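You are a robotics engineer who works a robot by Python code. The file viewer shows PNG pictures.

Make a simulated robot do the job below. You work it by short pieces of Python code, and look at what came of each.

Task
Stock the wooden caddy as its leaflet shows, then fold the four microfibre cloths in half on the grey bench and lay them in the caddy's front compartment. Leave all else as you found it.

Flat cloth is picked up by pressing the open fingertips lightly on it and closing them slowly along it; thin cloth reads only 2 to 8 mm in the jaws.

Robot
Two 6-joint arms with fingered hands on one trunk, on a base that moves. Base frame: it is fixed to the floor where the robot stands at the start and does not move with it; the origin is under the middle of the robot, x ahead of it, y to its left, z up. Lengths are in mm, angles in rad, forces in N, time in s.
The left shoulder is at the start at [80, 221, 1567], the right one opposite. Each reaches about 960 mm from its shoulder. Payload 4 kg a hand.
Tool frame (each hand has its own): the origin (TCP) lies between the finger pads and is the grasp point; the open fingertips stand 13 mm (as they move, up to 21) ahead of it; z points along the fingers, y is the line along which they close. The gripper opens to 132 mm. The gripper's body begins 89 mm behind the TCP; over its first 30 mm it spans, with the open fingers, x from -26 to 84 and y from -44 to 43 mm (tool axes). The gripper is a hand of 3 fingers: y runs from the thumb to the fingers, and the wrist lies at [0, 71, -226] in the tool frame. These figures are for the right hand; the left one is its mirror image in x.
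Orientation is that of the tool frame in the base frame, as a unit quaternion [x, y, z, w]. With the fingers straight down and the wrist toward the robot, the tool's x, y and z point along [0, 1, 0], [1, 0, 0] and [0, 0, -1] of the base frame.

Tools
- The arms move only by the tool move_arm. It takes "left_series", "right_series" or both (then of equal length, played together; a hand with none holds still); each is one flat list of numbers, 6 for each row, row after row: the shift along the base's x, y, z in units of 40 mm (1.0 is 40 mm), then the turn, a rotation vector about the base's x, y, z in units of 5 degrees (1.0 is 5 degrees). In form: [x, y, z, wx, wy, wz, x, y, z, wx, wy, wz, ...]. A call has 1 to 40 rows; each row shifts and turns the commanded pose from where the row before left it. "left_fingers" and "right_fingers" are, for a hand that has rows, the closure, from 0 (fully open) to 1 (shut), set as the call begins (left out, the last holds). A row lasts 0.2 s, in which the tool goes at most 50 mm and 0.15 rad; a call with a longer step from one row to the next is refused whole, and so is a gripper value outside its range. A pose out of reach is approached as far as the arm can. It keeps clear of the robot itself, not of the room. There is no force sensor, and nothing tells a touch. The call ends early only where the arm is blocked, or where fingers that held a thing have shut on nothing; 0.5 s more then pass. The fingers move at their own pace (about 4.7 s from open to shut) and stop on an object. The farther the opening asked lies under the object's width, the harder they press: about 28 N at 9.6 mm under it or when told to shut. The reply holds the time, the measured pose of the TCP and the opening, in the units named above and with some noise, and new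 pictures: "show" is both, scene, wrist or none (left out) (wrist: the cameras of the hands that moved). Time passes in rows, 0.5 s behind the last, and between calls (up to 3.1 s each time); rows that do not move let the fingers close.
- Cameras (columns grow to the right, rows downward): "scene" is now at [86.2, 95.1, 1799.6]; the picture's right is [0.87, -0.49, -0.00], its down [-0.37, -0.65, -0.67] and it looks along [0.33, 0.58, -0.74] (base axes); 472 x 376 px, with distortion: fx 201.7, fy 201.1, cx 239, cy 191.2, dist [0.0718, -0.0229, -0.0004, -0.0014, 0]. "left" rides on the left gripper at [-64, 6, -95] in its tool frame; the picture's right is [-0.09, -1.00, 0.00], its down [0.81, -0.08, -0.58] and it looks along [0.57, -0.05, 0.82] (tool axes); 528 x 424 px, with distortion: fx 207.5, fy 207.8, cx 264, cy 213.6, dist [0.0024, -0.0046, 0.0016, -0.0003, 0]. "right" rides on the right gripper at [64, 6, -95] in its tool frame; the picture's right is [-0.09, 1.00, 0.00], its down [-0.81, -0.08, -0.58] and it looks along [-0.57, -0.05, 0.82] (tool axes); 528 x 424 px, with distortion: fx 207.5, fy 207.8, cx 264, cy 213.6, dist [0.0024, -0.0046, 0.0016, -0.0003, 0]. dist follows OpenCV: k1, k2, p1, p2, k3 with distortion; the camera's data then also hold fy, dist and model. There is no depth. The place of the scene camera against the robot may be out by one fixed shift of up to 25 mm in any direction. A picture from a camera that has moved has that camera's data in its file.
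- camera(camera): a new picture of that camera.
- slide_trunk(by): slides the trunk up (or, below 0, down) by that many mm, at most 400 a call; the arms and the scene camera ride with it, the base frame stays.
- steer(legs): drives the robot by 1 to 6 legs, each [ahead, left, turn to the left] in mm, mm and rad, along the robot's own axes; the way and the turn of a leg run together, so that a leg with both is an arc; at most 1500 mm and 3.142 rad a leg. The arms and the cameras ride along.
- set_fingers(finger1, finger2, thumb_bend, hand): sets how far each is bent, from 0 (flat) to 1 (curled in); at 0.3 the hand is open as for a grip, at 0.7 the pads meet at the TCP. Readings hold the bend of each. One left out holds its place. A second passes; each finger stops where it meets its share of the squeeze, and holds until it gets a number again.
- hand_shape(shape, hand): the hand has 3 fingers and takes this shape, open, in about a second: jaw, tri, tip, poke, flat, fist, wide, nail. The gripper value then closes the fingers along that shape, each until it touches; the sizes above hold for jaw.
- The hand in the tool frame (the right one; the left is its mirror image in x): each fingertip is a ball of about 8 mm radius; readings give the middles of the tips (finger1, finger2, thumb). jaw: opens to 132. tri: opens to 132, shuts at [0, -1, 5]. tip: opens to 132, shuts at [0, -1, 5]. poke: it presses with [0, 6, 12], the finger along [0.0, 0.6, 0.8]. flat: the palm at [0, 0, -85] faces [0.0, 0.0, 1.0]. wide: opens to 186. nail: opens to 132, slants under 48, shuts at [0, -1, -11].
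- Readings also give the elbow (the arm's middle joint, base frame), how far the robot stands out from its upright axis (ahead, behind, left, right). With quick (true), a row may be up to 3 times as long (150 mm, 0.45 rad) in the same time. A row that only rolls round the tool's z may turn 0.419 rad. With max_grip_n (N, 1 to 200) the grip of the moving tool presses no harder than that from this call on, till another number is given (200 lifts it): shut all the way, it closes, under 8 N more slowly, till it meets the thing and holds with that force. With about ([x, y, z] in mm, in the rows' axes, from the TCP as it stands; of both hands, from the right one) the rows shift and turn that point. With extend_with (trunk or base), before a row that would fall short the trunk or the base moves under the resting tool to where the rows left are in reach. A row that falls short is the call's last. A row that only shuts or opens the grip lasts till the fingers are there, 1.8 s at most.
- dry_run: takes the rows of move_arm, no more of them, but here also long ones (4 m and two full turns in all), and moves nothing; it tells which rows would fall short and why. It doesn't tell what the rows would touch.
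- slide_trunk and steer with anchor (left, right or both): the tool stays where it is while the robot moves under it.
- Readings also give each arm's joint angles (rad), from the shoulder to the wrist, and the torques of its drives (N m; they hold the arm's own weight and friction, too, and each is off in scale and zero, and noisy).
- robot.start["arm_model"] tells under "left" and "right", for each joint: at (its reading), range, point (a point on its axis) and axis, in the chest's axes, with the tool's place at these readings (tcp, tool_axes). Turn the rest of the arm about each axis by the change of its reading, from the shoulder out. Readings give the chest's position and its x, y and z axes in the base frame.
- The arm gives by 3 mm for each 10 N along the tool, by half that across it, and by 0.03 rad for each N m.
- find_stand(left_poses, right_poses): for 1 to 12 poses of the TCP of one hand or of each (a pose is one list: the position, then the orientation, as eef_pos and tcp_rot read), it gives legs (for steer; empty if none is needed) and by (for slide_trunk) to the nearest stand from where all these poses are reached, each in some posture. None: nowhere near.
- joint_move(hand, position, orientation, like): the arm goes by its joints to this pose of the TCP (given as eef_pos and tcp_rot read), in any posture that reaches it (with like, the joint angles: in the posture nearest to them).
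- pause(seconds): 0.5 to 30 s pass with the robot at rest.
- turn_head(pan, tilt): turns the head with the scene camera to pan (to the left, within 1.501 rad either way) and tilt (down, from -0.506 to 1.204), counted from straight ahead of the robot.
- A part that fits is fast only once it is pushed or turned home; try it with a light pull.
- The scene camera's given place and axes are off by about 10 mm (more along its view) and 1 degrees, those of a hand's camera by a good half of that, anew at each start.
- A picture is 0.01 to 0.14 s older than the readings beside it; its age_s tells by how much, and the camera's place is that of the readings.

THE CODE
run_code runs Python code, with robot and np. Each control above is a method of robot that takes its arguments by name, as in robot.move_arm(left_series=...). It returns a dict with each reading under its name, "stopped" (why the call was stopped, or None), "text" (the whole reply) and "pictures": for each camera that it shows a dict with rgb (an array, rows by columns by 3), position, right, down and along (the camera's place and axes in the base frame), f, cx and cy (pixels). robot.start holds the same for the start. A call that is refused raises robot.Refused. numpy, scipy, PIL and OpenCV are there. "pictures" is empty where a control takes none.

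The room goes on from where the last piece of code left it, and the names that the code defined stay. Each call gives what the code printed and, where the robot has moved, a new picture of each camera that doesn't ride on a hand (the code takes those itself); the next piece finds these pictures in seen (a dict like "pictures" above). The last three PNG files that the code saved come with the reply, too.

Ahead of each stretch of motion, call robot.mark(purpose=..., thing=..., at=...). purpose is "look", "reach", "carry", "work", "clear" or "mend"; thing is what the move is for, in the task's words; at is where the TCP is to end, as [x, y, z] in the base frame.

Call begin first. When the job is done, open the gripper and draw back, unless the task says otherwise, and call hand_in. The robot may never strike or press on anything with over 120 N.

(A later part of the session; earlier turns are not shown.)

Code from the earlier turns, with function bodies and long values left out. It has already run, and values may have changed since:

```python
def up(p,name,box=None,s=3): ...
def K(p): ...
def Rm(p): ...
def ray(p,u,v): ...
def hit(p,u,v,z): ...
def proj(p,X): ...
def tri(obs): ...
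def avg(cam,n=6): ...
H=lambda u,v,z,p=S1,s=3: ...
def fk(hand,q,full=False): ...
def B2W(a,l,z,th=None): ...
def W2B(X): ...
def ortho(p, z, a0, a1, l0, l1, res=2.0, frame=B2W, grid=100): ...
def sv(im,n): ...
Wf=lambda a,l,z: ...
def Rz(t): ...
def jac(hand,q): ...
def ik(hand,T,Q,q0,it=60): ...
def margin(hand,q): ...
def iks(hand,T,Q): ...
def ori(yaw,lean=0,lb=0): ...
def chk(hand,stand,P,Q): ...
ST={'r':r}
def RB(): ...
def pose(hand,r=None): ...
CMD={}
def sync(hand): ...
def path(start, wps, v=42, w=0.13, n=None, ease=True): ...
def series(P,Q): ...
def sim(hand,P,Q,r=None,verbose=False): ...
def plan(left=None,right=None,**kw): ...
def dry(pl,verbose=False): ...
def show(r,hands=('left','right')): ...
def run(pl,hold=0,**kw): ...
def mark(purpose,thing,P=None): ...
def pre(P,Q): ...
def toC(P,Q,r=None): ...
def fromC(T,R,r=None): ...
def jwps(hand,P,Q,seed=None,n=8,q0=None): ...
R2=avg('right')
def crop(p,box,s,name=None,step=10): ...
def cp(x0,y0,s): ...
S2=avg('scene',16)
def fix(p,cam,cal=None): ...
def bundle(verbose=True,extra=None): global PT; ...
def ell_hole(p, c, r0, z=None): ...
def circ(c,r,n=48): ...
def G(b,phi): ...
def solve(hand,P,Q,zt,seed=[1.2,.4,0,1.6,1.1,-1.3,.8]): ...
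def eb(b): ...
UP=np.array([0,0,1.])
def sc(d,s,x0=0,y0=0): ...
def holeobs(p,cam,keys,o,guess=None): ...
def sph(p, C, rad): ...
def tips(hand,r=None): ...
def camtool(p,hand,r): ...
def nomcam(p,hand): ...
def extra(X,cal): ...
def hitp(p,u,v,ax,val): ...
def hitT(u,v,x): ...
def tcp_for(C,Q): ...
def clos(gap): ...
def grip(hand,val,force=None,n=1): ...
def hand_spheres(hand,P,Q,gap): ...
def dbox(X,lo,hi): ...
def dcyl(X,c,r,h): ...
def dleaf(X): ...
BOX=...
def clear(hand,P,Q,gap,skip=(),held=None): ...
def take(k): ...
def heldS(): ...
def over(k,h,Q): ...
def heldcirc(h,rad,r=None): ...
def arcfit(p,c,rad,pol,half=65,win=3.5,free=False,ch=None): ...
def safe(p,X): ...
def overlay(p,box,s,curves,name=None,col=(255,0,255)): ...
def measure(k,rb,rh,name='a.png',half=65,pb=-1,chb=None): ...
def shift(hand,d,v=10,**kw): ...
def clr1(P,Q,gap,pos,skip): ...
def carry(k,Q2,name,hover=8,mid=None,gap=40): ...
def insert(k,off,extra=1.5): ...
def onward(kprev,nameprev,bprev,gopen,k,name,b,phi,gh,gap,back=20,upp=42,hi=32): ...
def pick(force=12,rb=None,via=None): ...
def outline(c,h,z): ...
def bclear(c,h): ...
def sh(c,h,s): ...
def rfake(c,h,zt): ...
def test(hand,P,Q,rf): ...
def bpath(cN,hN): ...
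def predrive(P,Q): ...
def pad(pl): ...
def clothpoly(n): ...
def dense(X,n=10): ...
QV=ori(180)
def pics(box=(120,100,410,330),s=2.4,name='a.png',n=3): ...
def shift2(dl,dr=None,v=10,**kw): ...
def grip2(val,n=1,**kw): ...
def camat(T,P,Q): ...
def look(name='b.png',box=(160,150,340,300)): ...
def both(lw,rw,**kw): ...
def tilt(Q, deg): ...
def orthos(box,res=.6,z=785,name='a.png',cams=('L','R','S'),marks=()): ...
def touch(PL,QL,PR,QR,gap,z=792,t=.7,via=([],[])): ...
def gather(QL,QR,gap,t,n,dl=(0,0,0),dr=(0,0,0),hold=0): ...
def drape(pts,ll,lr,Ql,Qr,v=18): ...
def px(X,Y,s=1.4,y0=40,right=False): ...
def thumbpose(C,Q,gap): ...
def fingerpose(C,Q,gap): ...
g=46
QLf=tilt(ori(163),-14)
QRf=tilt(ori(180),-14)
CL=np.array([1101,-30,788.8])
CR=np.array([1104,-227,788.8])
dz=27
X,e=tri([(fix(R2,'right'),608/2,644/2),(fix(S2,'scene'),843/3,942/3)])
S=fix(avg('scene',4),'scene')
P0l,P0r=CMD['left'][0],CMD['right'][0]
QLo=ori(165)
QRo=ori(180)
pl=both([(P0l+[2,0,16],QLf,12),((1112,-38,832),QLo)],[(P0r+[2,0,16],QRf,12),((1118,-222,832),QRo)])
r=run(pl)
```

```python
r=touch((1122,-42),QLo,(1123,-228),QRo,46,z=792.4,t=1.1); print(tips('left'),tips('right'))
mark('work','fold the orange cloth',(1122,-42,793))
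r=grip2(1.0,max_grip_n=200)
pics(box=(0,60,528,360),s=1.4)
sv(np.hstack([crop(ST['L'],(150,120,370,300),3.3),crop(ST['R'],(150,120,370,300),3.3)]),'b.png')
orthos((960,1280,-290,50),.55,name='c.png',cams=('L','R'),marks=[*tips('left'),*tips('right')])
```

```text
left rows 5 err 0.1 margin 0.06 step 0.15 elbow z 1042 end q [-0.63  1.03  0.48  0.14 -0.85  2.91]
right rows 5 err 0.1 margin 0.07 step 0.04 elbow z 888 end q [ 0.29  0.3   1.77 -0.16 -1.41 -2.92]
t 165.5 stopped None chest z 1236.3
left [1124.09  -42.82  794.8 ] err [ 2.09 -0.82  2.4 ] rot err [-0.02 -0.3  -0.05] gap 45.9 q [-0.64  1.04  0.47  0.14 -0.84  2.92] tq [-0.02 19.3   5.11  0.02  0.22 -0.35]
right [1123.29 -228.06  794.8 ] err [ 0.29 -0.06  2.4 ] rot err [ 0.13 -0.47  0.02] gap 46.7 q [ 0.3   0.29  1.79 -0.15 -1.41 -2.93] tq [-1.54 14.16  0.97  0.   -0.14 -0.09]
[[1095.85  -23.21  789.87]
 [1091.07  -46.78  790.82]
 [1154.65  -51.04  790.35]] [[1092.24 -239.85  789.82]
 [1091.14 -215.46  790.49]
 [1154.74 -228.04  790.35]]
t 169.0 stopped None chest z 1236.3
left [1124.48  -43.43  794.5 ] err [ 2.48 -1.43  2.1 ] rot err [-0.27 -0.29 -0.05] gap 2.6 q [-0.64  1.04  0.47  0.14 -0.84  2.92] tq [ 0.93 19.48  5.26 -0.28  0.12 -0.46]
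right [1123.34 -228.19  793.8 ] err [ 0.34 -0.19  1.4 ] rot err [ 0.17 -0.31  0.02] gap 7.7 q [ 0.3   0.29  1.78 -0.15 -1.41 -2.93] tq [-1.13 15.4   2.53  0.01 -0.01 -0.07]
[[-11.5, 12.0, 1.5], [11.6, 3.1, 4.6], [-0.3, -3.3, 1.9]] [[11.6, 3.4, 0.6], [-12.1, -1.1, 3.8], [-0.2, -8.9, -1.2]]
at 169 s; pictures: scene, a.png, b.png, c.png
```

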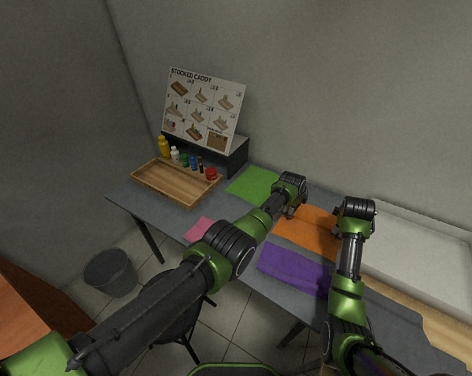

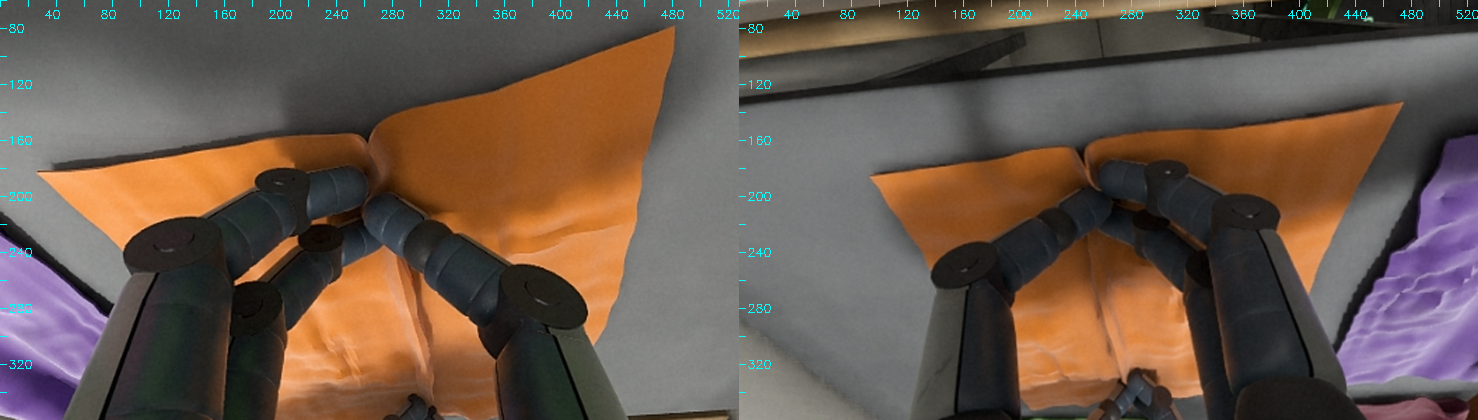

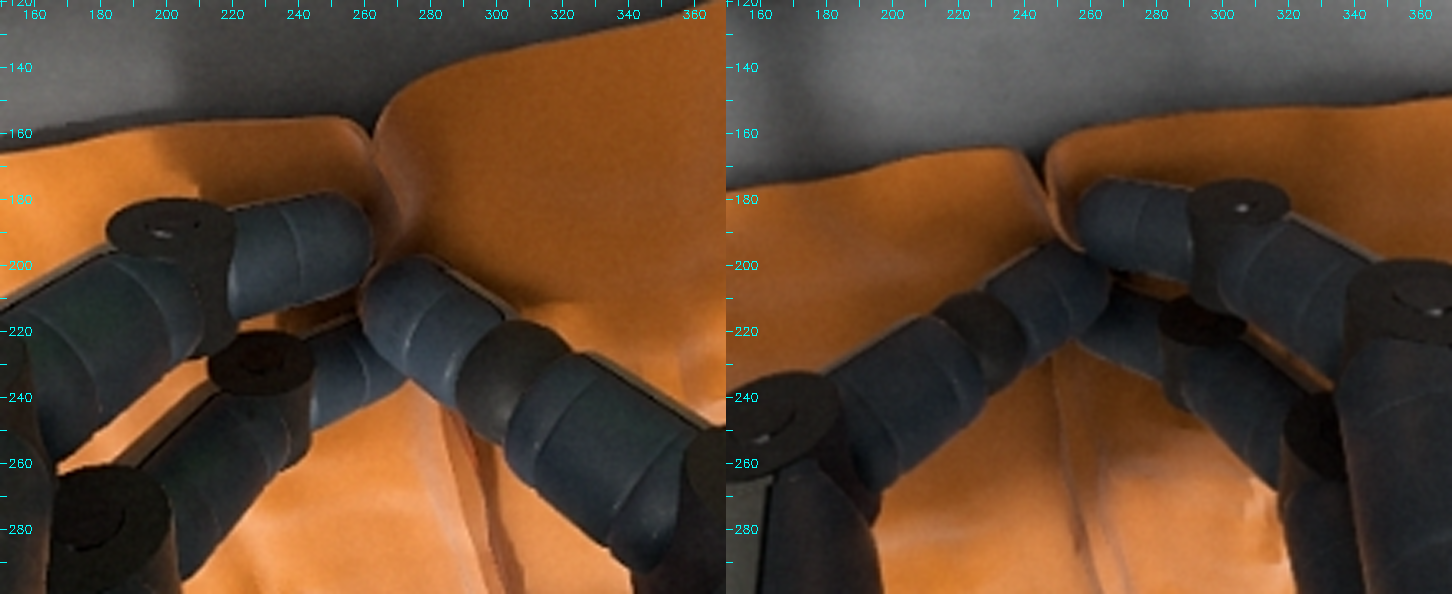

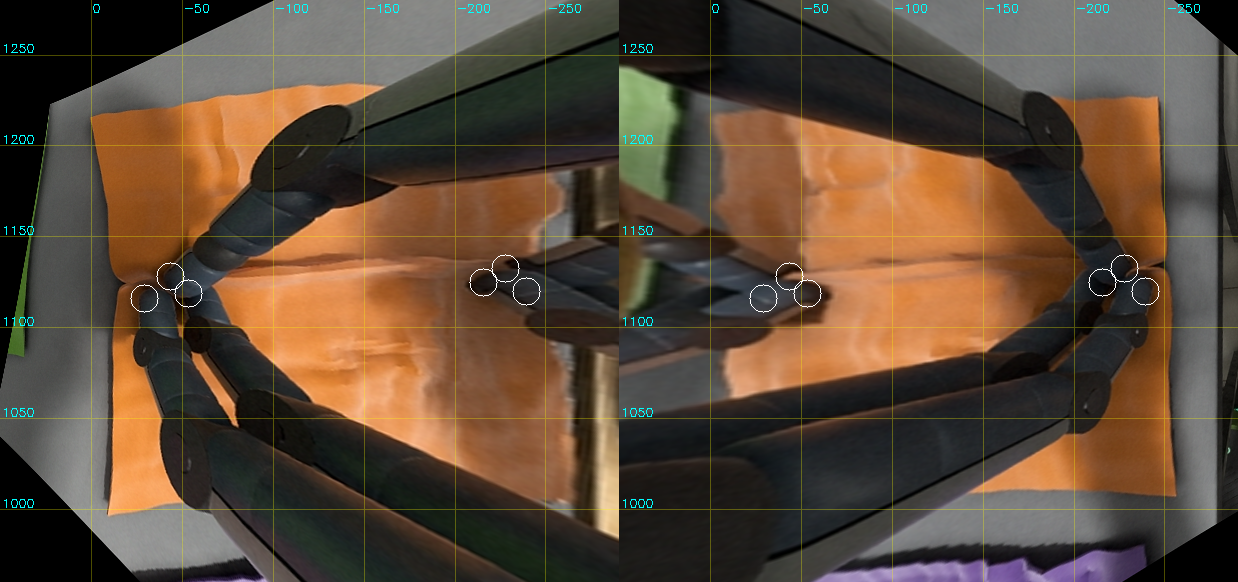

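```python
pl=both([((1118,-43,840),QLo,9)],[((1120,-227,840),QRo,9)]); r=run(pl); print(r['left_fingertips'],r['right_fingertips'])
pics(box=(0,60,528,380),s=1.4)
```

```text
left rows 7 err 0.2 margin 0.06 step 0.06 elbow z 1054 end q [-0.63  0.96  0.75  0.13 -1.03  2.95]
right rows 7 err 0.1 margin 0.06 step 0.02 elbow z 889 end q [ 0.28  0.34  1.86 -0.16 -1.52 -2.94]
t 170.9 stopped None chest z 1236.2
left [1119.84  -43.59  837.6 ] err [ 1.84 -0.59 -2.4 ] rot err [0.05 0.15 0.02] gap 1.3 q [-0.64  0.96  0.75  0.12 -1.03  2.95] tq [ 0.83 22.91  7.71 -0.03  0.45 -0.42]
right [1120.2  -227.15  838.1 ] err [ 0.2  -0.15 -1.9 ] rot err [0.35 0.09 0.02] gap 5.6 q [ 0.29  0.33  1.88 -0.15 -1.52 -2.94] tq [-1.16 19.93  3.06 -0.14  0.29 -0.19]
[[-11.5, 12.0, 1.5], [11.4, 3.1, 5.6], [-0.3, -3.3, 1.9]] [[11.6, 3.4, 0.6], [-12.1, -1.1, 3.8], [0.2, -7.6, -0.4]]
at 171 s; pictures: scene, a.png
```

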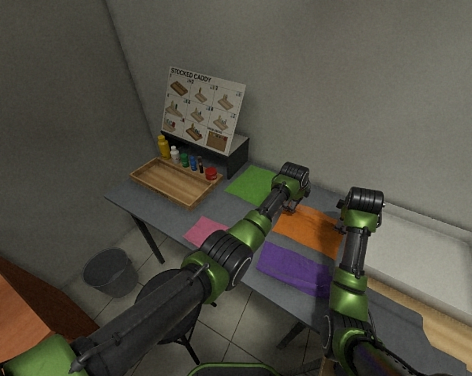

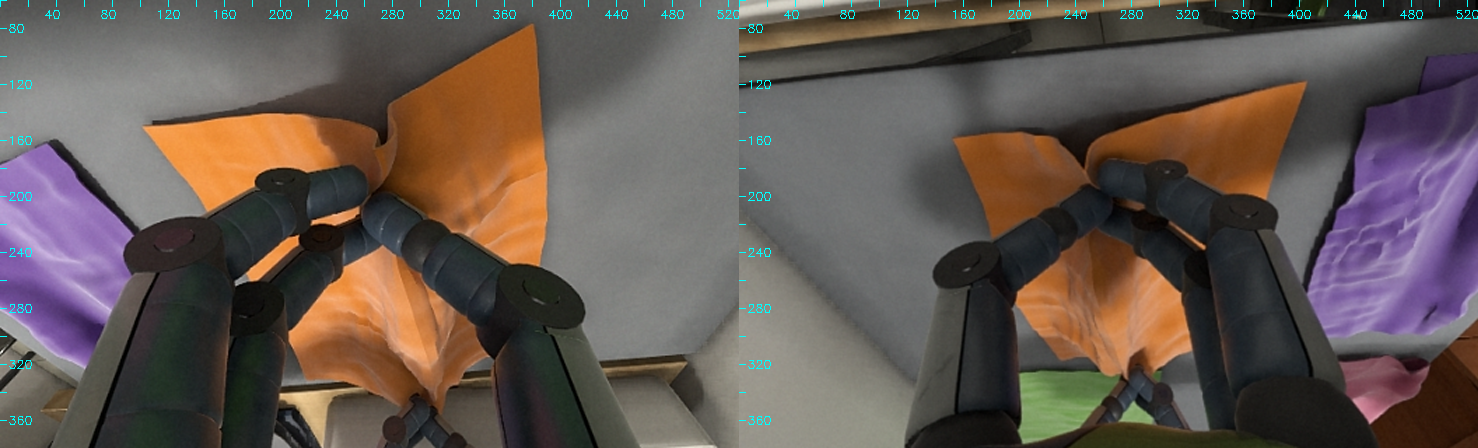

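```python
pl=both([((1122,-46,890),ori(164,3),12),((1150,-46,944),ori(163,10),12)],[((1124,-224,890),ori(180,3),12),((1152,-224,944),ori(178,10),12)]); clear('right',*pl['right'],10); r=run(pl); print(r['left_fingertips'],r['right_fingertips'])
look(box=(200,150,380,310))
```

```text
left rows 11 err 0.2 margin 0.05 step 0.04 elbow z 1047 end q [-0.63  0.99  0.96  0.13 -1.09  2.91]
right rows 11 err 0.2 margin 0.05 step 0.02 elbow z 894 end q [ 0.27  0.47  1.97 -0.23 -1.59 -2.94]
{'wood': (32, 0, 'arm')}
t 173.6 stopped None chest z 1236.2
left [1151.91  -46.3   942.7 ] err [ 1.91 -0.3  -1.3 ] rot err [ 0.07  0.3  -0.22] gap 1.0 q [-0.64  1.    0.95  0.13 -1.09  2.92] tq [ 0.61 23.38  7.7   0.18  0.6  -0.39]
right [1152.57 -224.42  942.3 ] err [ 0.57 -0.42 -1.7 ] rot err [-0.09  0.04 -0.06] gap 5.6 q [ 0.28  0.46  1.98 -0.22 -1.59 -2.95] tq [-0.9  22.01  1.98 -0.04  0.69 -0.05]
[[-11.5, 12.0, 1.5], [11.4, 3.1, 5.6], [-0.3, -1.7, 1.8]] [[11.6, 3.4, 0.6], [-12.1, -1.1, 3.8], [0.2, -7.6, -0.4]]
at 174 s; pictures: scene, a.png, b.png
```

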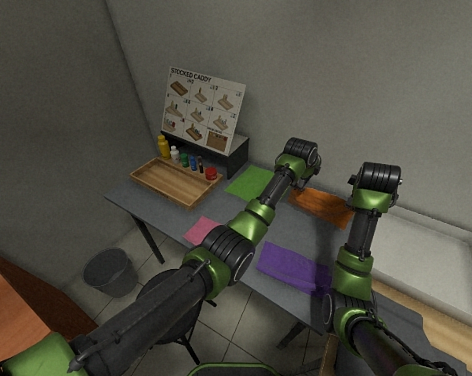

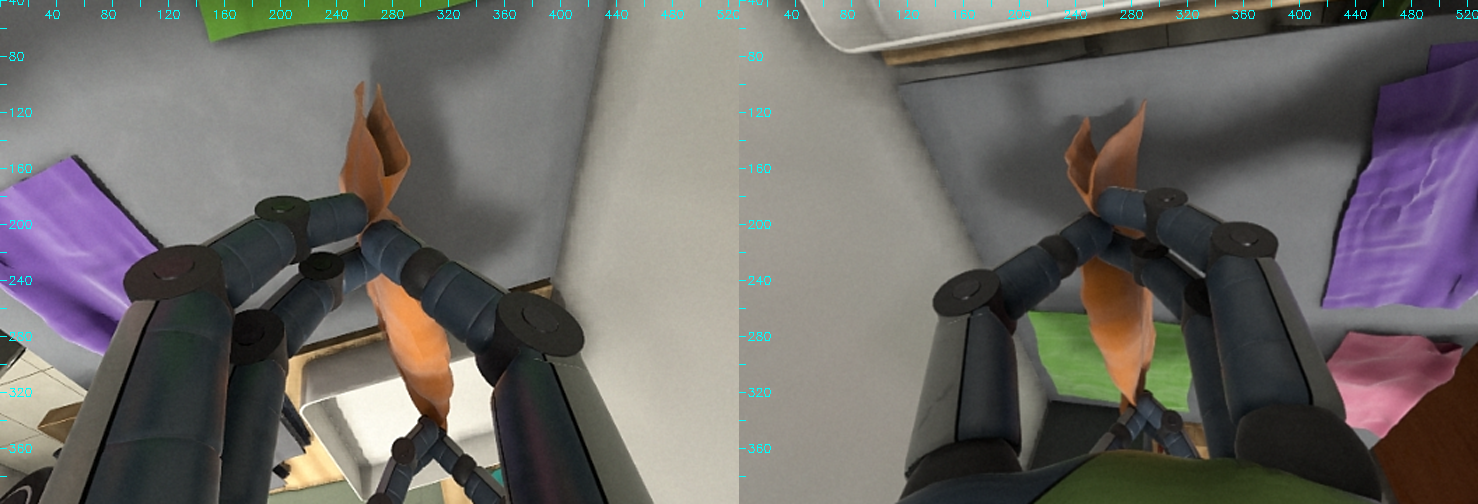

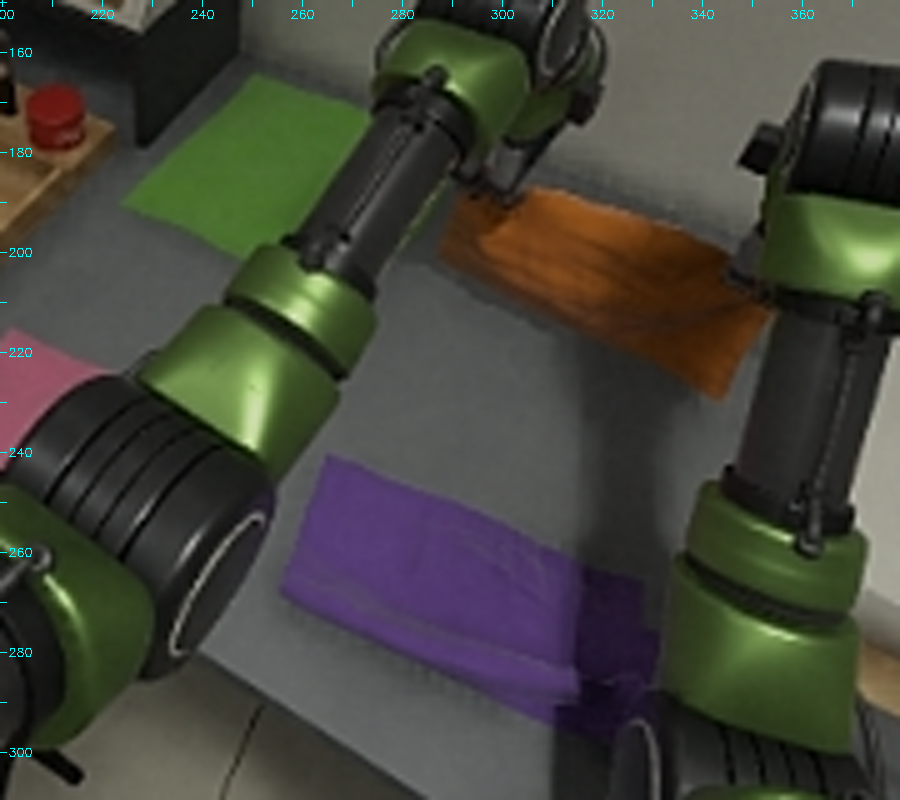

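```python
mark('work','lay the orange cloth down folded',(1022,-45,803))
pl=drape([(1140,922),(1105,890),(1060,843),(1022,804)],-45,-225,ori(162,12),ori(179,12),v=16); r=run(pl)
look(box=(200,150,380,310)); orthos((960,1200,-290,50),.5,name='c.png',cams=('L','R'))
```

```text
left rows 14 err 0.1 margin 0.09 step 0.06 elbow z 918 end q [-0.65  0.46  1.49  0.13 -1.06  2.91]
right rows 14 err 0.1 margin 0.06 step 0.05 elbow z 859 end q [ 0.16 -0.07  2.21 -0.32 -1.28 -2.8 ]
t 177.5 stopped None chest z 1236.2
left [1022.89  -45.62  802.7 ] err [ 0.89 -0.62 -1.3 ] rot err [ 0.04 -0.08 -0.1 ] gap 1.0 q [-0.66  0.46  1.49  0.12 -1.06  2.91] tq [-0.1  15.43  8.12  0.02  0.55 -0.34]
right [1022.41 -225.1   802.3 ] err [ 0.41 -0.1  -1.7 ] rot err [ 0.19 -0.17 -0.08] gap 5.6 q [ 0.17 -0.07  2.21 -0.31 -1.27 -2.8 ] tq [-0.68  9.8   3.27 -0.13  0.65 -0.05]
at 177 s; pictures: scene, a.png, b.png, c.png
```

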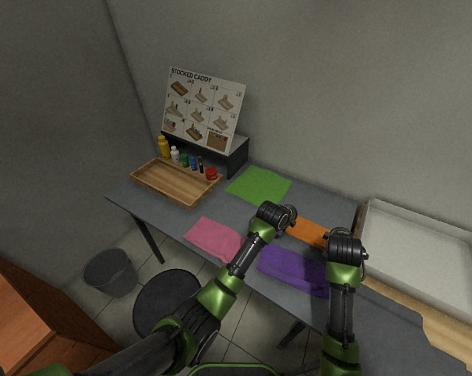

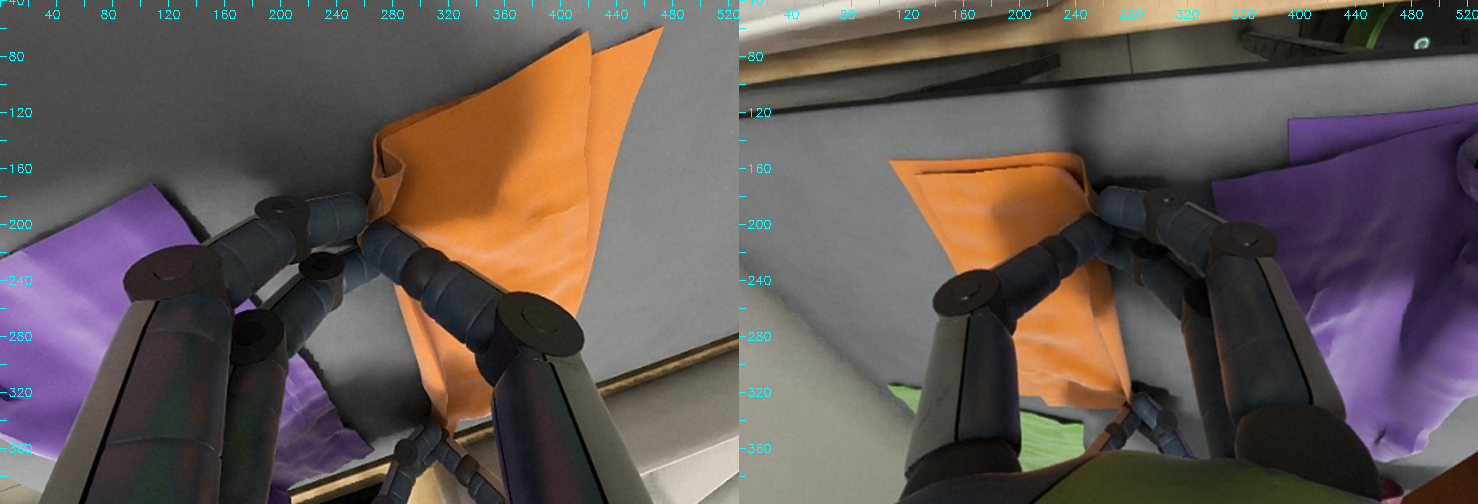

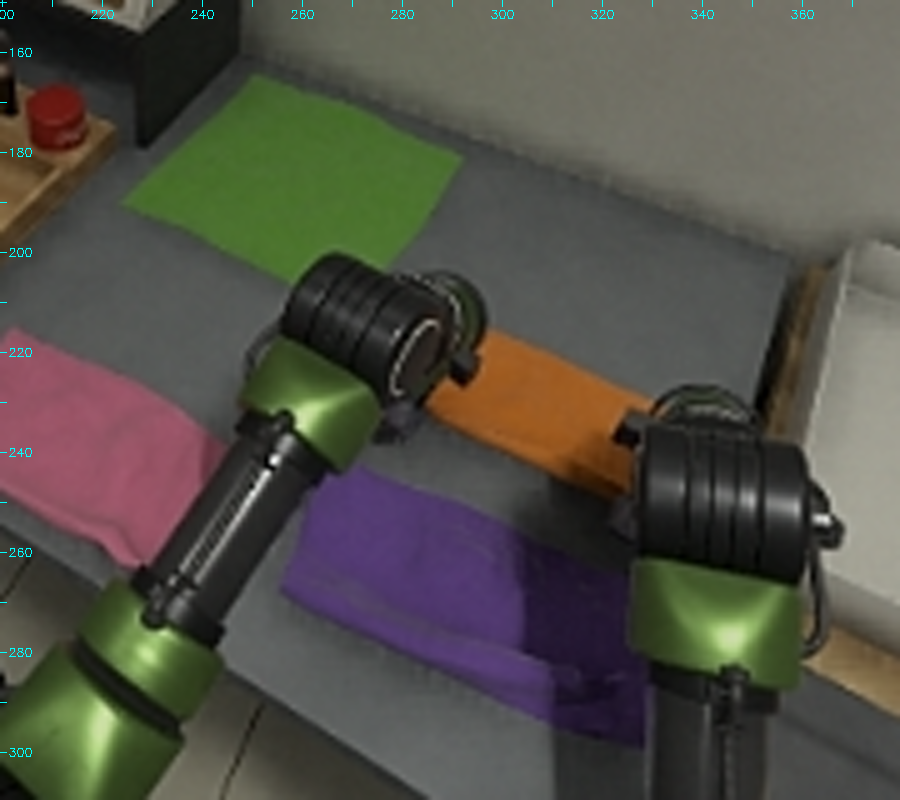

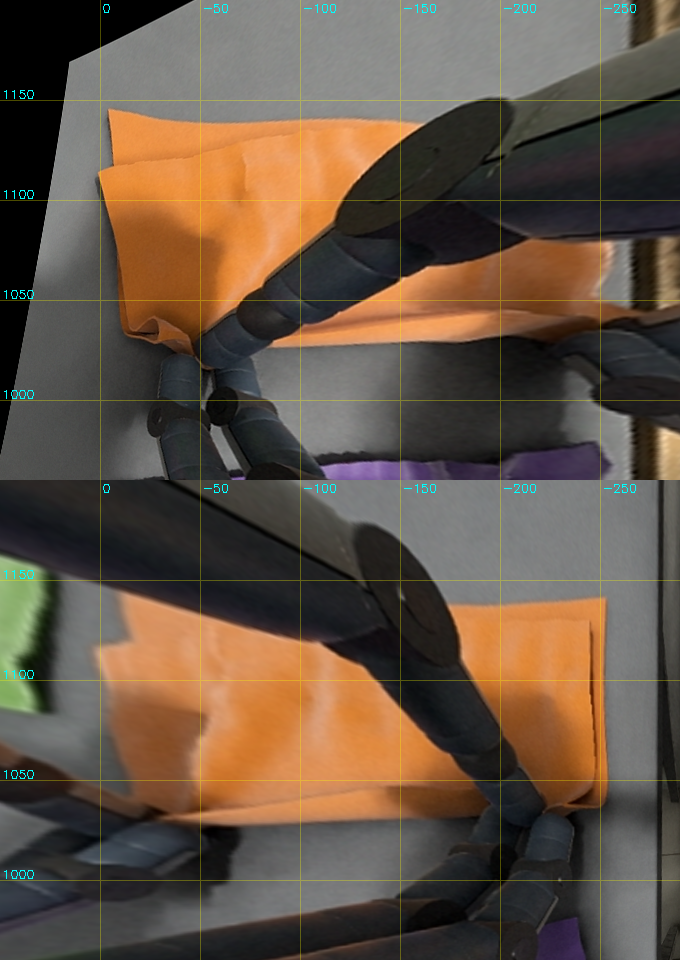

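```python
mark('clear','orange cloth',(1018,-45,835)); r=grip2(clos(26))
g=46; QLf=tilt(ori(178),-20);QRf=tilt(ori(180),-14)
CL=np.array([1108,256,788.8]);CR=np.array([1100,64,788.8])
Ql,Qr=CMD['left'][1],CMD['right'][1]
pl=both([((1019,-45,834),Ql,14),((1075,110,858),ori(172,16)),(fingerpose(CL+[0,0,18],QLf,g),QLf,30),(fingerpose(CL,QLf,g),QLf,7)],
        [((1019,-225,834),Qr,14),((1072,-78,858),ori(180,14)),(fingerpose(CR+[0,0,18],QRf,g),QRf,30),(fingerpose(CR,QRf,g),QRf,7)])
for h in pl: clear(h,*pl[h],g,skip=['bench'])
mark('reach','green cloth',fingerpose(CL,QLf,g))
r=run(pl,left_fingers=clos(g),right_fingers=clos(g)); print(tips('left'),tips('right'))
look(box=(200,150,380,310))
```

```text
t 178.6 stopped None chest z 1236.2
left [1022.88  -45.39  802.8 ] err [ 0.88 -0.39 -1.2 ] rot err [ 0.04 -0.08 -0.1 ] gap 26.9 q [-0.66  0.46  1.49  0.12 -1.06  2.91] tq [ 0.06 16.02  7.81  0.12  0.56 -0.34]
right [1022.41 -225.1   802.6 ] err [ 0.41 -0.1  -1.4 ] rot err [ 0.19 -0.17 -0.08] gap 27.2 q [ 0.17 -0.07  2.21 -0.31 -1.27 -2.8 ] tq [-1.05 10.51  2.93 -0.12  0.64 -0.12]
[[-13.0, 21.6, 5.1], [11.9, 22.1, 4.9], [-0.5, -22.4, 3.9]] [[12.4, 21.6, 5.0], [-12.3, 20.3, 5.2], [0.5, -22.1, 4.0]]
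left rows 17 err 0.2 margin 0.06 step 0.12 elbow z 919 end q [-0.19  0.86  0.74  0.56 -0.66  2.49]
right rows 17 err 0.2 margin 0.18 step 0.12 elbow z 859 end q [-0.25  0.56  1.31 -0.67 -1.19 -2.32]
{}
{'wood': (3, 5, 'arm')}
t 182.4 stopped None chest z 1236.4
left [1136.47  256.34  804.6 ] err [0.75 1.31 0.49] rot err [-0.12  0.13  0.01] gap 46.1 q [-0.19  0.85  0.76  0.54 -0.67  2.5 ] tq [-0.47 20.13  6.61  0.43  0.28 -0.3 ]
right [1128.64   65.22  801.8 ] err [-0.55  1.22  0.67] rot err [-0.03 -0.02  0.18] gap 45.9 q [-0.25  0.55  1.33 -0.67 -1.2  -2.33] tq [-0.84 22.83  1.75 -0.18  0.28  0.02]
[[1110.87  269.3   789.52]
 [1107.99  245.49  789.37]
 [1167.76  255.87  811.87]] [[1099.45   53.12  788.84]
 [1101.02   76.93  789.65]
 [1160.92   65.52  805.43]]
at 182 s; pictures: scene, a.png, b.png
```

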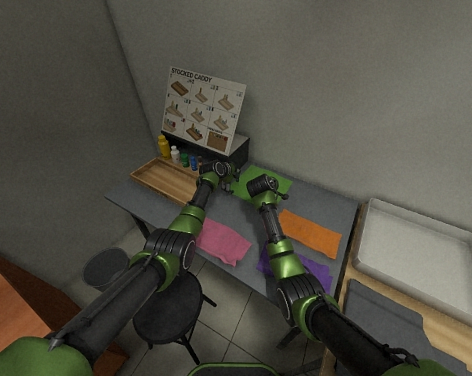

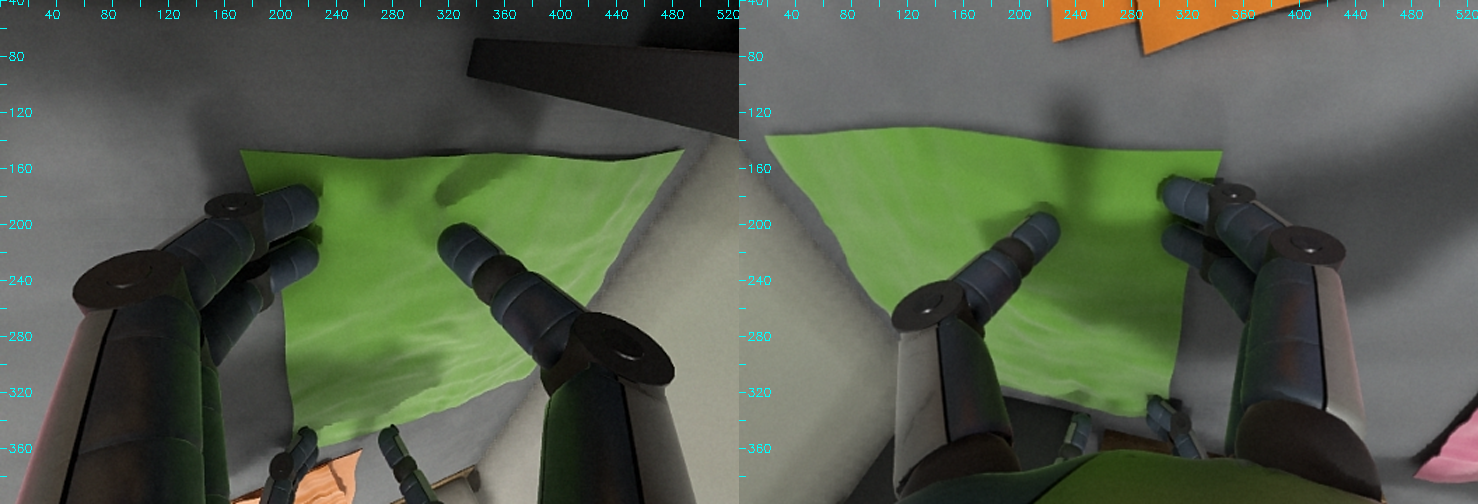

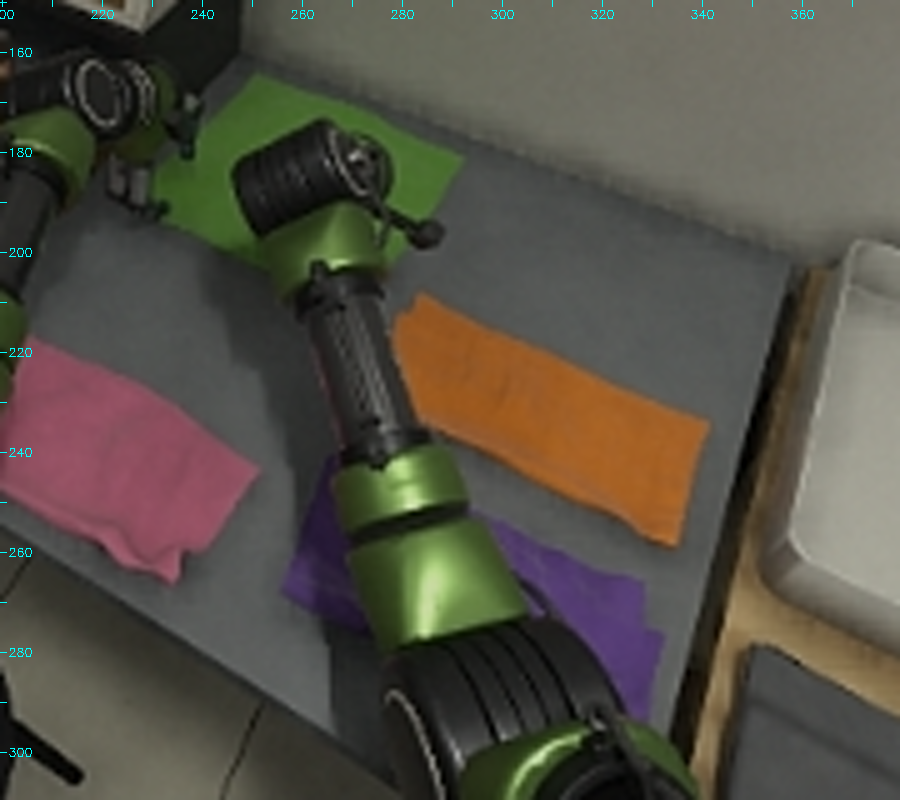

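```python
mark('work','slide the green cloth nearer',CMD['left'][0]+[-146,0,0])
r=shift2([-146,0,-.4],[-136,0,-.3],v=16)
P0l,P0r=CMD['left'][0],CMD['right'][0]
mark('reach','green cloth',(1076,248,793))
pl=both([(P0l+[2,0,16],QLf,12),((1070,248,832),QV)],[(P0r+[2,0,16],QRf,12),((1072,64,832),QV)]); r=run(pl)
look(name='b.png',box=(160,150,340,310)); orthos((920,1240,-10,330),.55,name='c.png',cams=('L','R'),marks=[*tips('left'),*tips('right')])
```

```text
t 184.9 stopped None chest z 1236.2
left [991.58 255.63 805.2 ] err [1.86 0.6  1.49] rot err [-0.19 -0.18 -0.  ] gap 46.6 q [-0.1   0.41  1.53  0.49 -1.    2.61] tq [ 1.25 11.78  6.39 -0.05 -0.33 -0.33]
right [994.17  65.66 802.3 ] err [0.98 1.66 1.47] rot err [ 0.11 -0.21  0.04] gap 45.8 q [-0.45  0.33  1.69 -0.76 -1.42 -2.27] tq [-2.71 14.67  1.54  0.51 -0.54 -0.05]
left rows 6 err 0.1 margin 0.22 step 0.25 elbow z 907 end q [-0.21  0.87  0.9   0.23 -1.11  2.79]
right rows 6 err 0.1 margin 0.51 step 0.12 elbow z 893 end q [-0.26  0.59  1.42 -0.48 -1.49 -2.44]
t 187.2 stopped None chest z 1236.2
left [1071.23  248.49  830.7 ] err [ 1.23  0.49 -1.3 ] rot err [-0.06  0.1  -0.24] gap 46.7 q [-0.22  0.87  0.92  0.23 -1.13  2.79] tq [ 0.08 21.31  8.35  0.18  0.29 -0.36]
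right [1071.61   64.71  830.9 ] err [-0.39  0.71 -1.1 ] rot err [ 0.06 -0.1   0.08] gap 45.8 q [-0.26  0.58  1.45 -0.48 -1.5  -2.44] tq [-0.98 25.74  2.75 -0.28  0.41 -0.01]
at 187 s; pictures: scene, a.png, b.png, c.png
```

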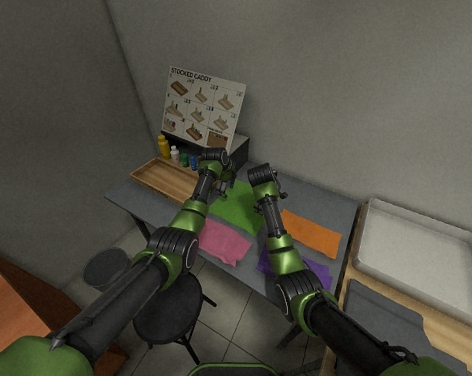

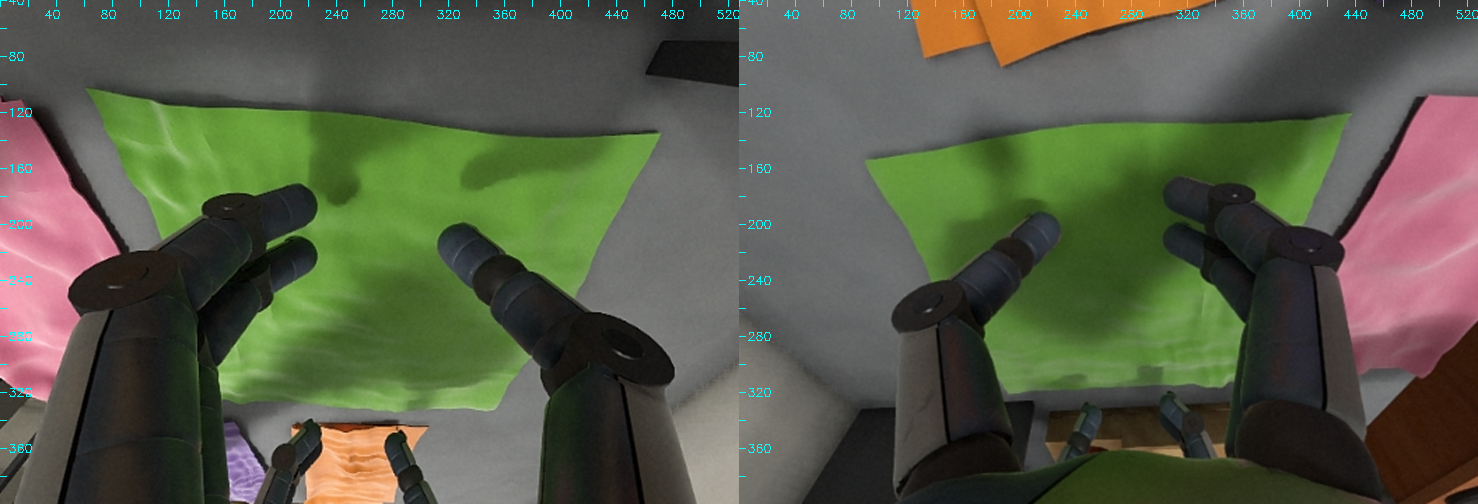

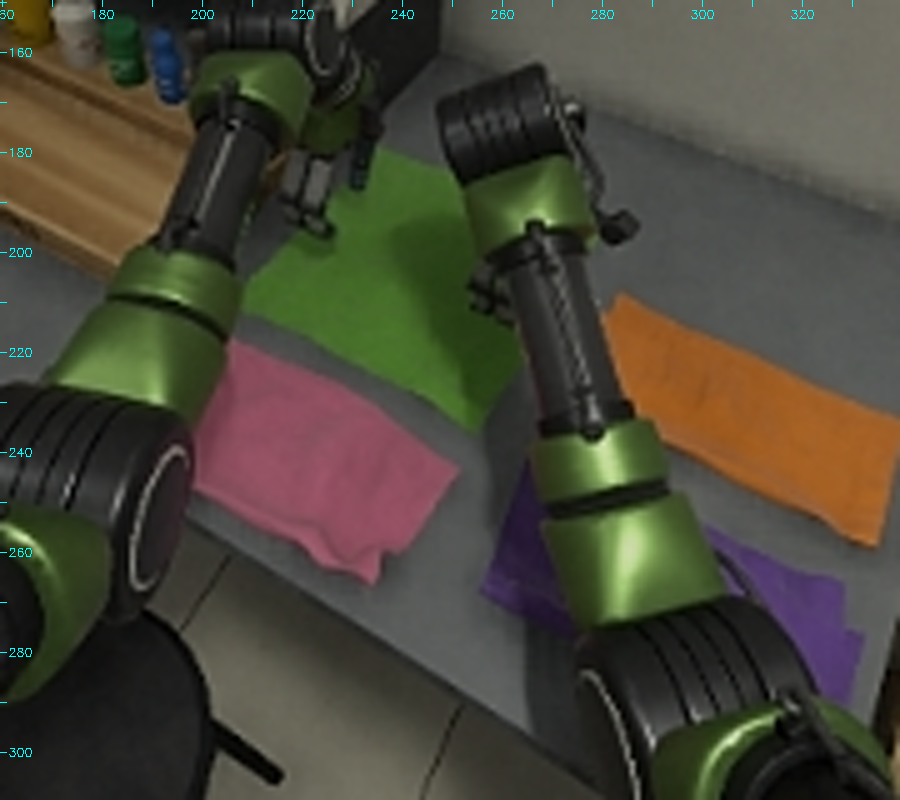

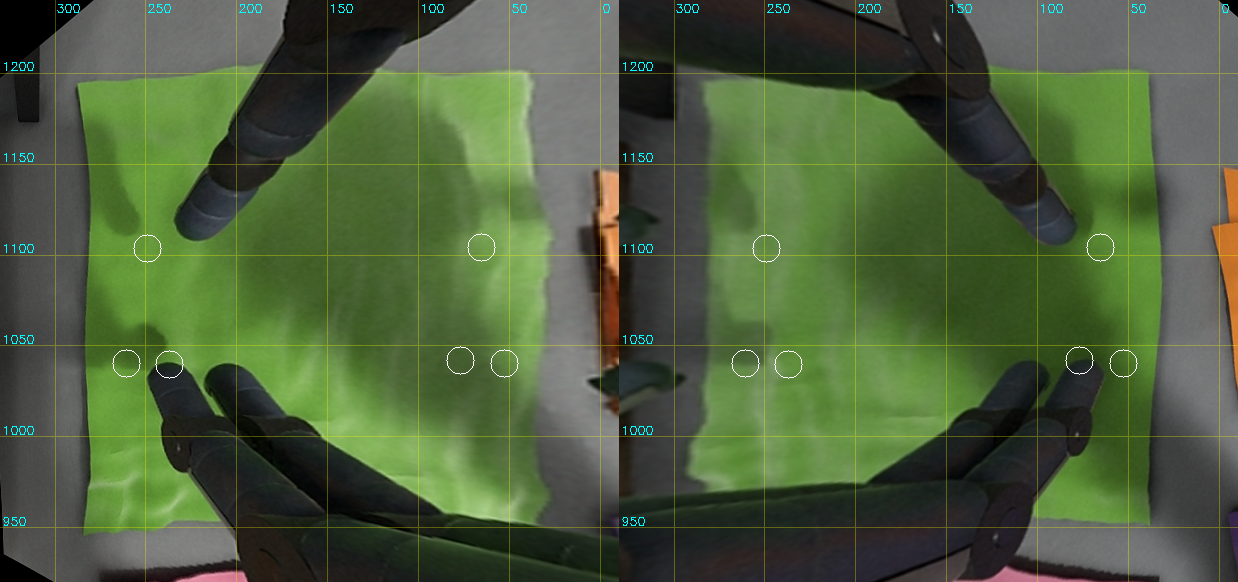

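```python
r=touch((1068.5,250),QV,(1076,63.5),QV,46,z=792.4,t=.7); print(tips('left'),tips('right'))
mark('work','fold the green cloth',(1069,250,793))
r=grip2(1.0,max_grip_n=200)
pics(box=(0,60,528,360),s=1.4)
sv(np.hstack([crop(ST['L'],(150,120,370,300),3.3),crop(ST['R'],(150,120,370,300),3.3)]),'b.png')
orthos((920,1240,-10,330),.55,name='c.png',cams=('L','R'),marks=[*tips('left'),*tips('right')])
```

```text
left rows 5 err 0.1 margin 0.21 step 0.05 elbow z 1023 end q [-0.21  0.87  0.8   0.24 -1.02  2.76]
right rows 5 err 0.1 margin 0.51 step 0.04 elbow z 940 end q [-0.25  0.57  1.34 -0.47 -1.41 -2.4 ]
t 188.8 stopped None chest z 1236.4
left [1070.39  250.06  794.7 ] err [1.89 0.06 2.3 ] rot err [-0.19 -0.41 -0.33] gap 47.2 q [-0.21  0.87  0.81  0.25 -1.02  2.76] tq [ 0.55 18.3   5.16 -0.04  0.3  -0.44]
right [1076.12   64.06  794.5 ] err [0.12 0.56 2.1 ] rot err [-0.22 -0.16  0.08] gap 46.4 q [-0.25  0.57  1.35 -0.48 -1.41 -2.4 ] tq [-0.49 19.96  2.23 -0.03  0.46 -0.1 ]
[[1039.33  262.22  790.12]
 [1038.2   238.43  789.9 ]
 [1102.27  250.46  790.74]] [[1044.59   51.99  789.34]
 [1045.95   75.99  789.14]
 [1108.28   64.29  789.89]]
t 192.5 stopped None chest z 1236.2
left [1070.36  249.74  794.5 ] err [ 1.86 -0.26  2.1 ] rot err [-0.22 -0.16 -0.23] gap 6.9 q [-0.21  0.87  0.81  0.24 -1.03  2.76] tq [ 0.8  17.96  5.77 -0.22  0.13 -0.43]
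right [1076.1   64.5  793. ] err [0.1 1.  0.6] rot err [-0.09 -0.35  0.08] gap 7.8 q [-0.25  0.56  1.35 -0.48 -1.41 -2.4 ] tq [-0.79 21.31  2.63 -0.23  0.03 -0.13]
[[-11.9, 3.2, 3.4], [12.4, -0.4, 2.2], [0.6, -5.4, -1.1]] [[12.4, 14.8, 2.5], [-13.0, 18.8, 2.8], [0.4, 8.6, -2.7]]
at 192 s; pictures: scene, a.png, b.png, c.png
```

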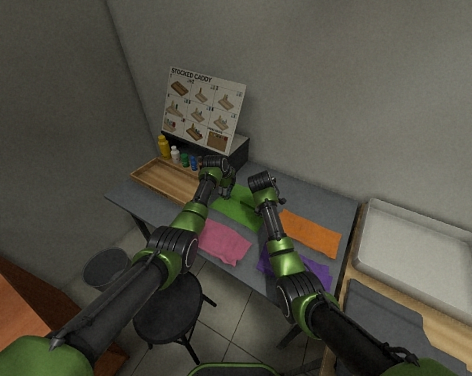

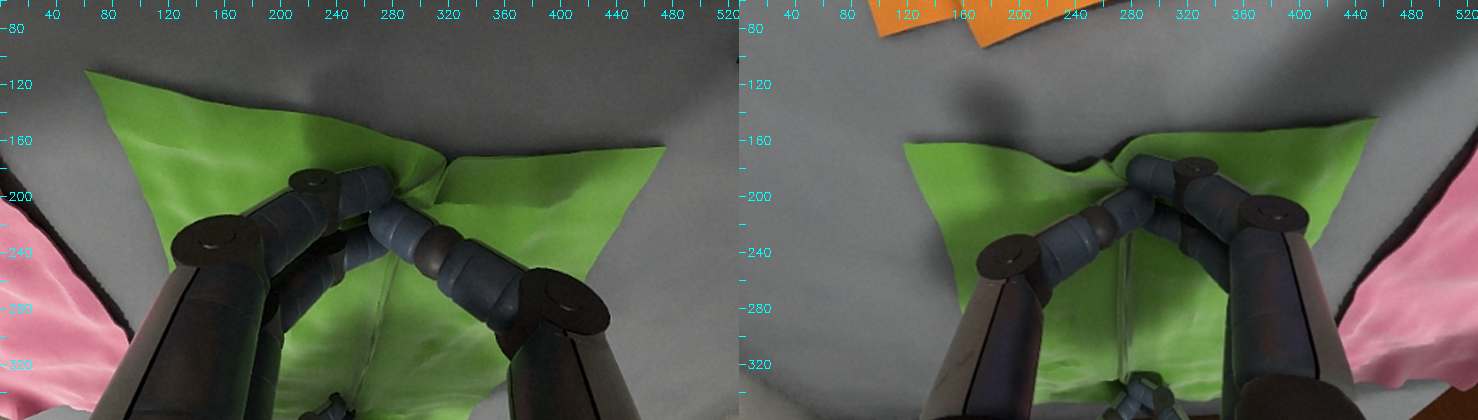

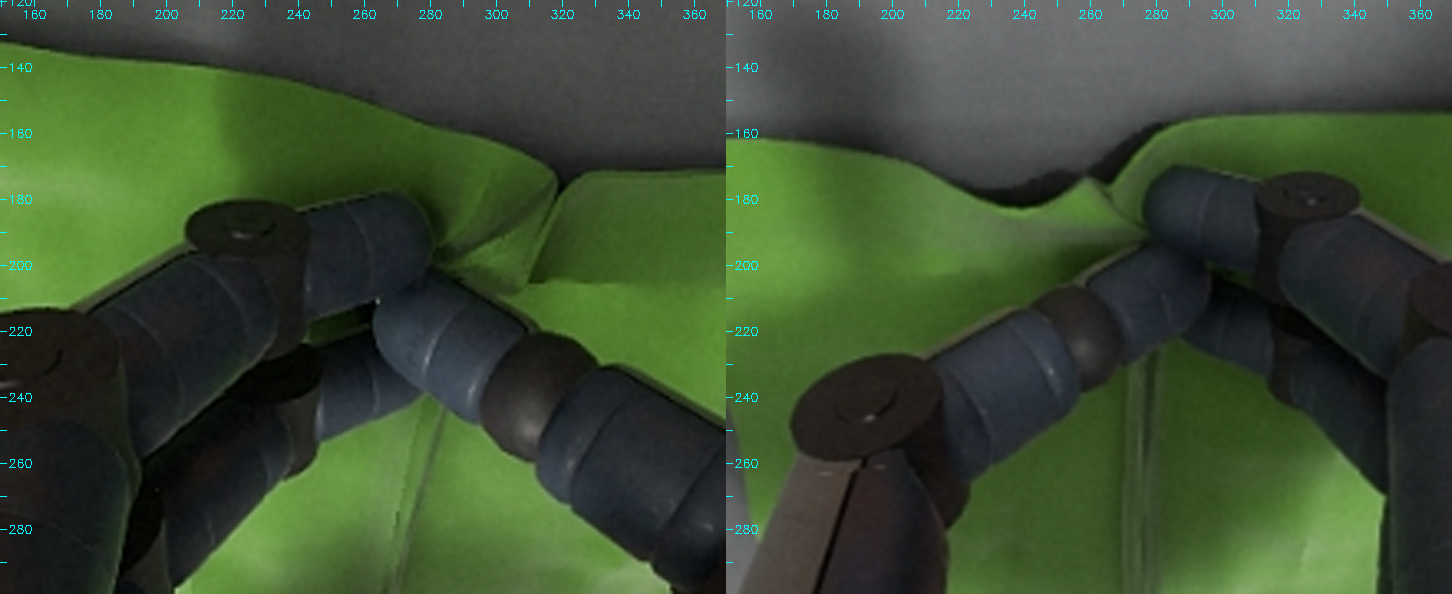

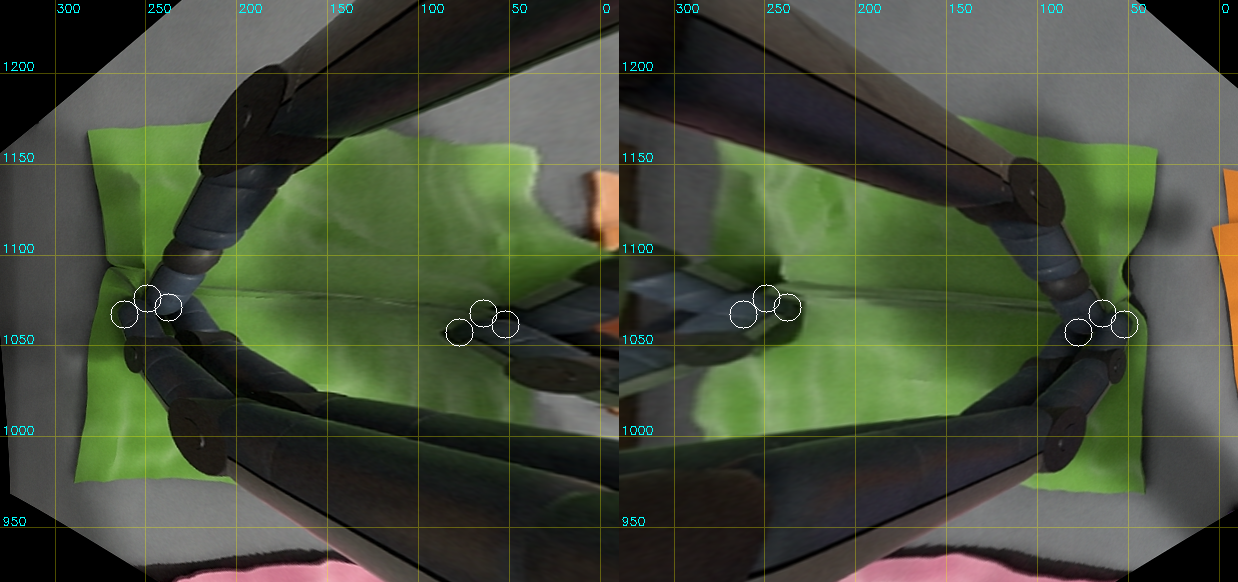

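```python
pl=both([((1070,248,835),QV,9),((1082,247,885),ori(180,4),12),((1106,247,930),ori(180,12),12)],[((1076,65,835),QV,9),((1086,67,885),ori(180,4),12),((1108,67,930),ori(180,12),12)])
for h in pl: clear(h,*pl[h],10,skip=['bench'])
r=run(pl); print(r['left_fingertips'],r['right_fingertips'])
look(box=(160,150,340,310))
```

```text
left rows 15 err 0.2 margin 0.19 step 0.03 elbow z 1024 end q [-0.21  0.9   1.09  0.29 -1.12  2.81]
right rows 15 err 0.2 margin 0.47 step 0.02 elbow z 941 end q [-0.27  0.67  1.53 -0.61 -1.49 -2.51]
{}
{}
clock: 194.9
left_eef_pos: [894.8, 658.0, 883.7]
left_tcp_rot: [0.835, -0.549, 0.018, -0.03]
left_finger_gap: 0.0
left_shape: jaw
left_bend: [0.72, 0.72, 0.71]
left_fingertips: [[-12.6, 2.4, 5.7], [11.9, 1.3, 4.3], [0.4, -4.1, 2.7]]
left_joint angles: [-0.218, 0.878, 0.0, 1.038, 0.239, -1.182, 2.812]
left_joint torques: [-0.22, 21.55, -0.54, 8.17, 0.08, 0.37, -0.3]
left_elbow: [564.0, 397.0, 1026.0]
right_eef_pos: [969.5, 494.7, 882.7]
right_tcp_rot: [0.836, -0.547, 0.019, -0.027]
right_finger_gap: 2.6
right_shape: jaw
right_bend: [0.7, 0.66, 0.72]
right_fingertips: [[11.1, 10.5, 2.8], [-12.3, 16.2, 3.5], [0.1, 10.3, -2.7]]
right_joint angles: [-0.262, 0.635, 0.0, 1.494, -0.52, -1.539, -2.489]
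right_joint torques: [-0.52, 26.99, 0.38, 3.12, -0.35, 0.24, -0.05]
right_elbow: [779.0, 167.0, 957.0]
left joints allow a turn about the tool's z of: [1.047, -0.175]
right joints allow a turn about the tool's z of: [1.047, -0.524]
trunk travel left (down, up): [-489.0, 351.0]
robot x, y, heading: [464.5, -7.5, 0.944]
stands out: [840.0, 290.0, 310.0, 310.0]
chest position: [466.1, -1.8, 1236.2]
chest axes: [[0.5832, 0.8123, -0.0037], [-0.8123, 0.5832, 0.0001], [0.0022, 0.003, 1.0]]
head pan, tilt: [-0.002, 0.801]
stopped in row 11 (left hand): the held thing left the tool; the commanded pose is now the measured one
t 194.9 stopped stopped in row 11 (left hand): the held thing left the tool; the commanded pose is now the measured one chest z 1236.2
left [1082.92  246.79  883.7 ] err [-23.08  -0.21 -46.3 ] rot err [ 0.17  7.99 -0.12] gap 0.0 q [-0.22  0.88  1.04  0.24 -1.18  2.81] tq [-0.22 21.55  8.17  0.08  0.37 -0.3 ]
right [1086.34   67.25  882.7 ] err [-21.66   0.25 -47.3 ] rot err [-0.14  8.22  0.1 ] gap 2.6 q [-0.26  0.64  1.49 -0.52 -1.54 -2.49] tq [-0.52 26.99  3.12 -0.35  0.24 -0.05]
[[-12.6, 2.4, 5.7], [11.9, 1.3, 4.3], [0.4, -4.1, 2.7]] [[11.1, 10.5, 2.8], [-12.3, 16.2, 3.5], [0.1, 10.3, -2.7]]
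at 195 s; pictures: scene, a.png, b.png
```

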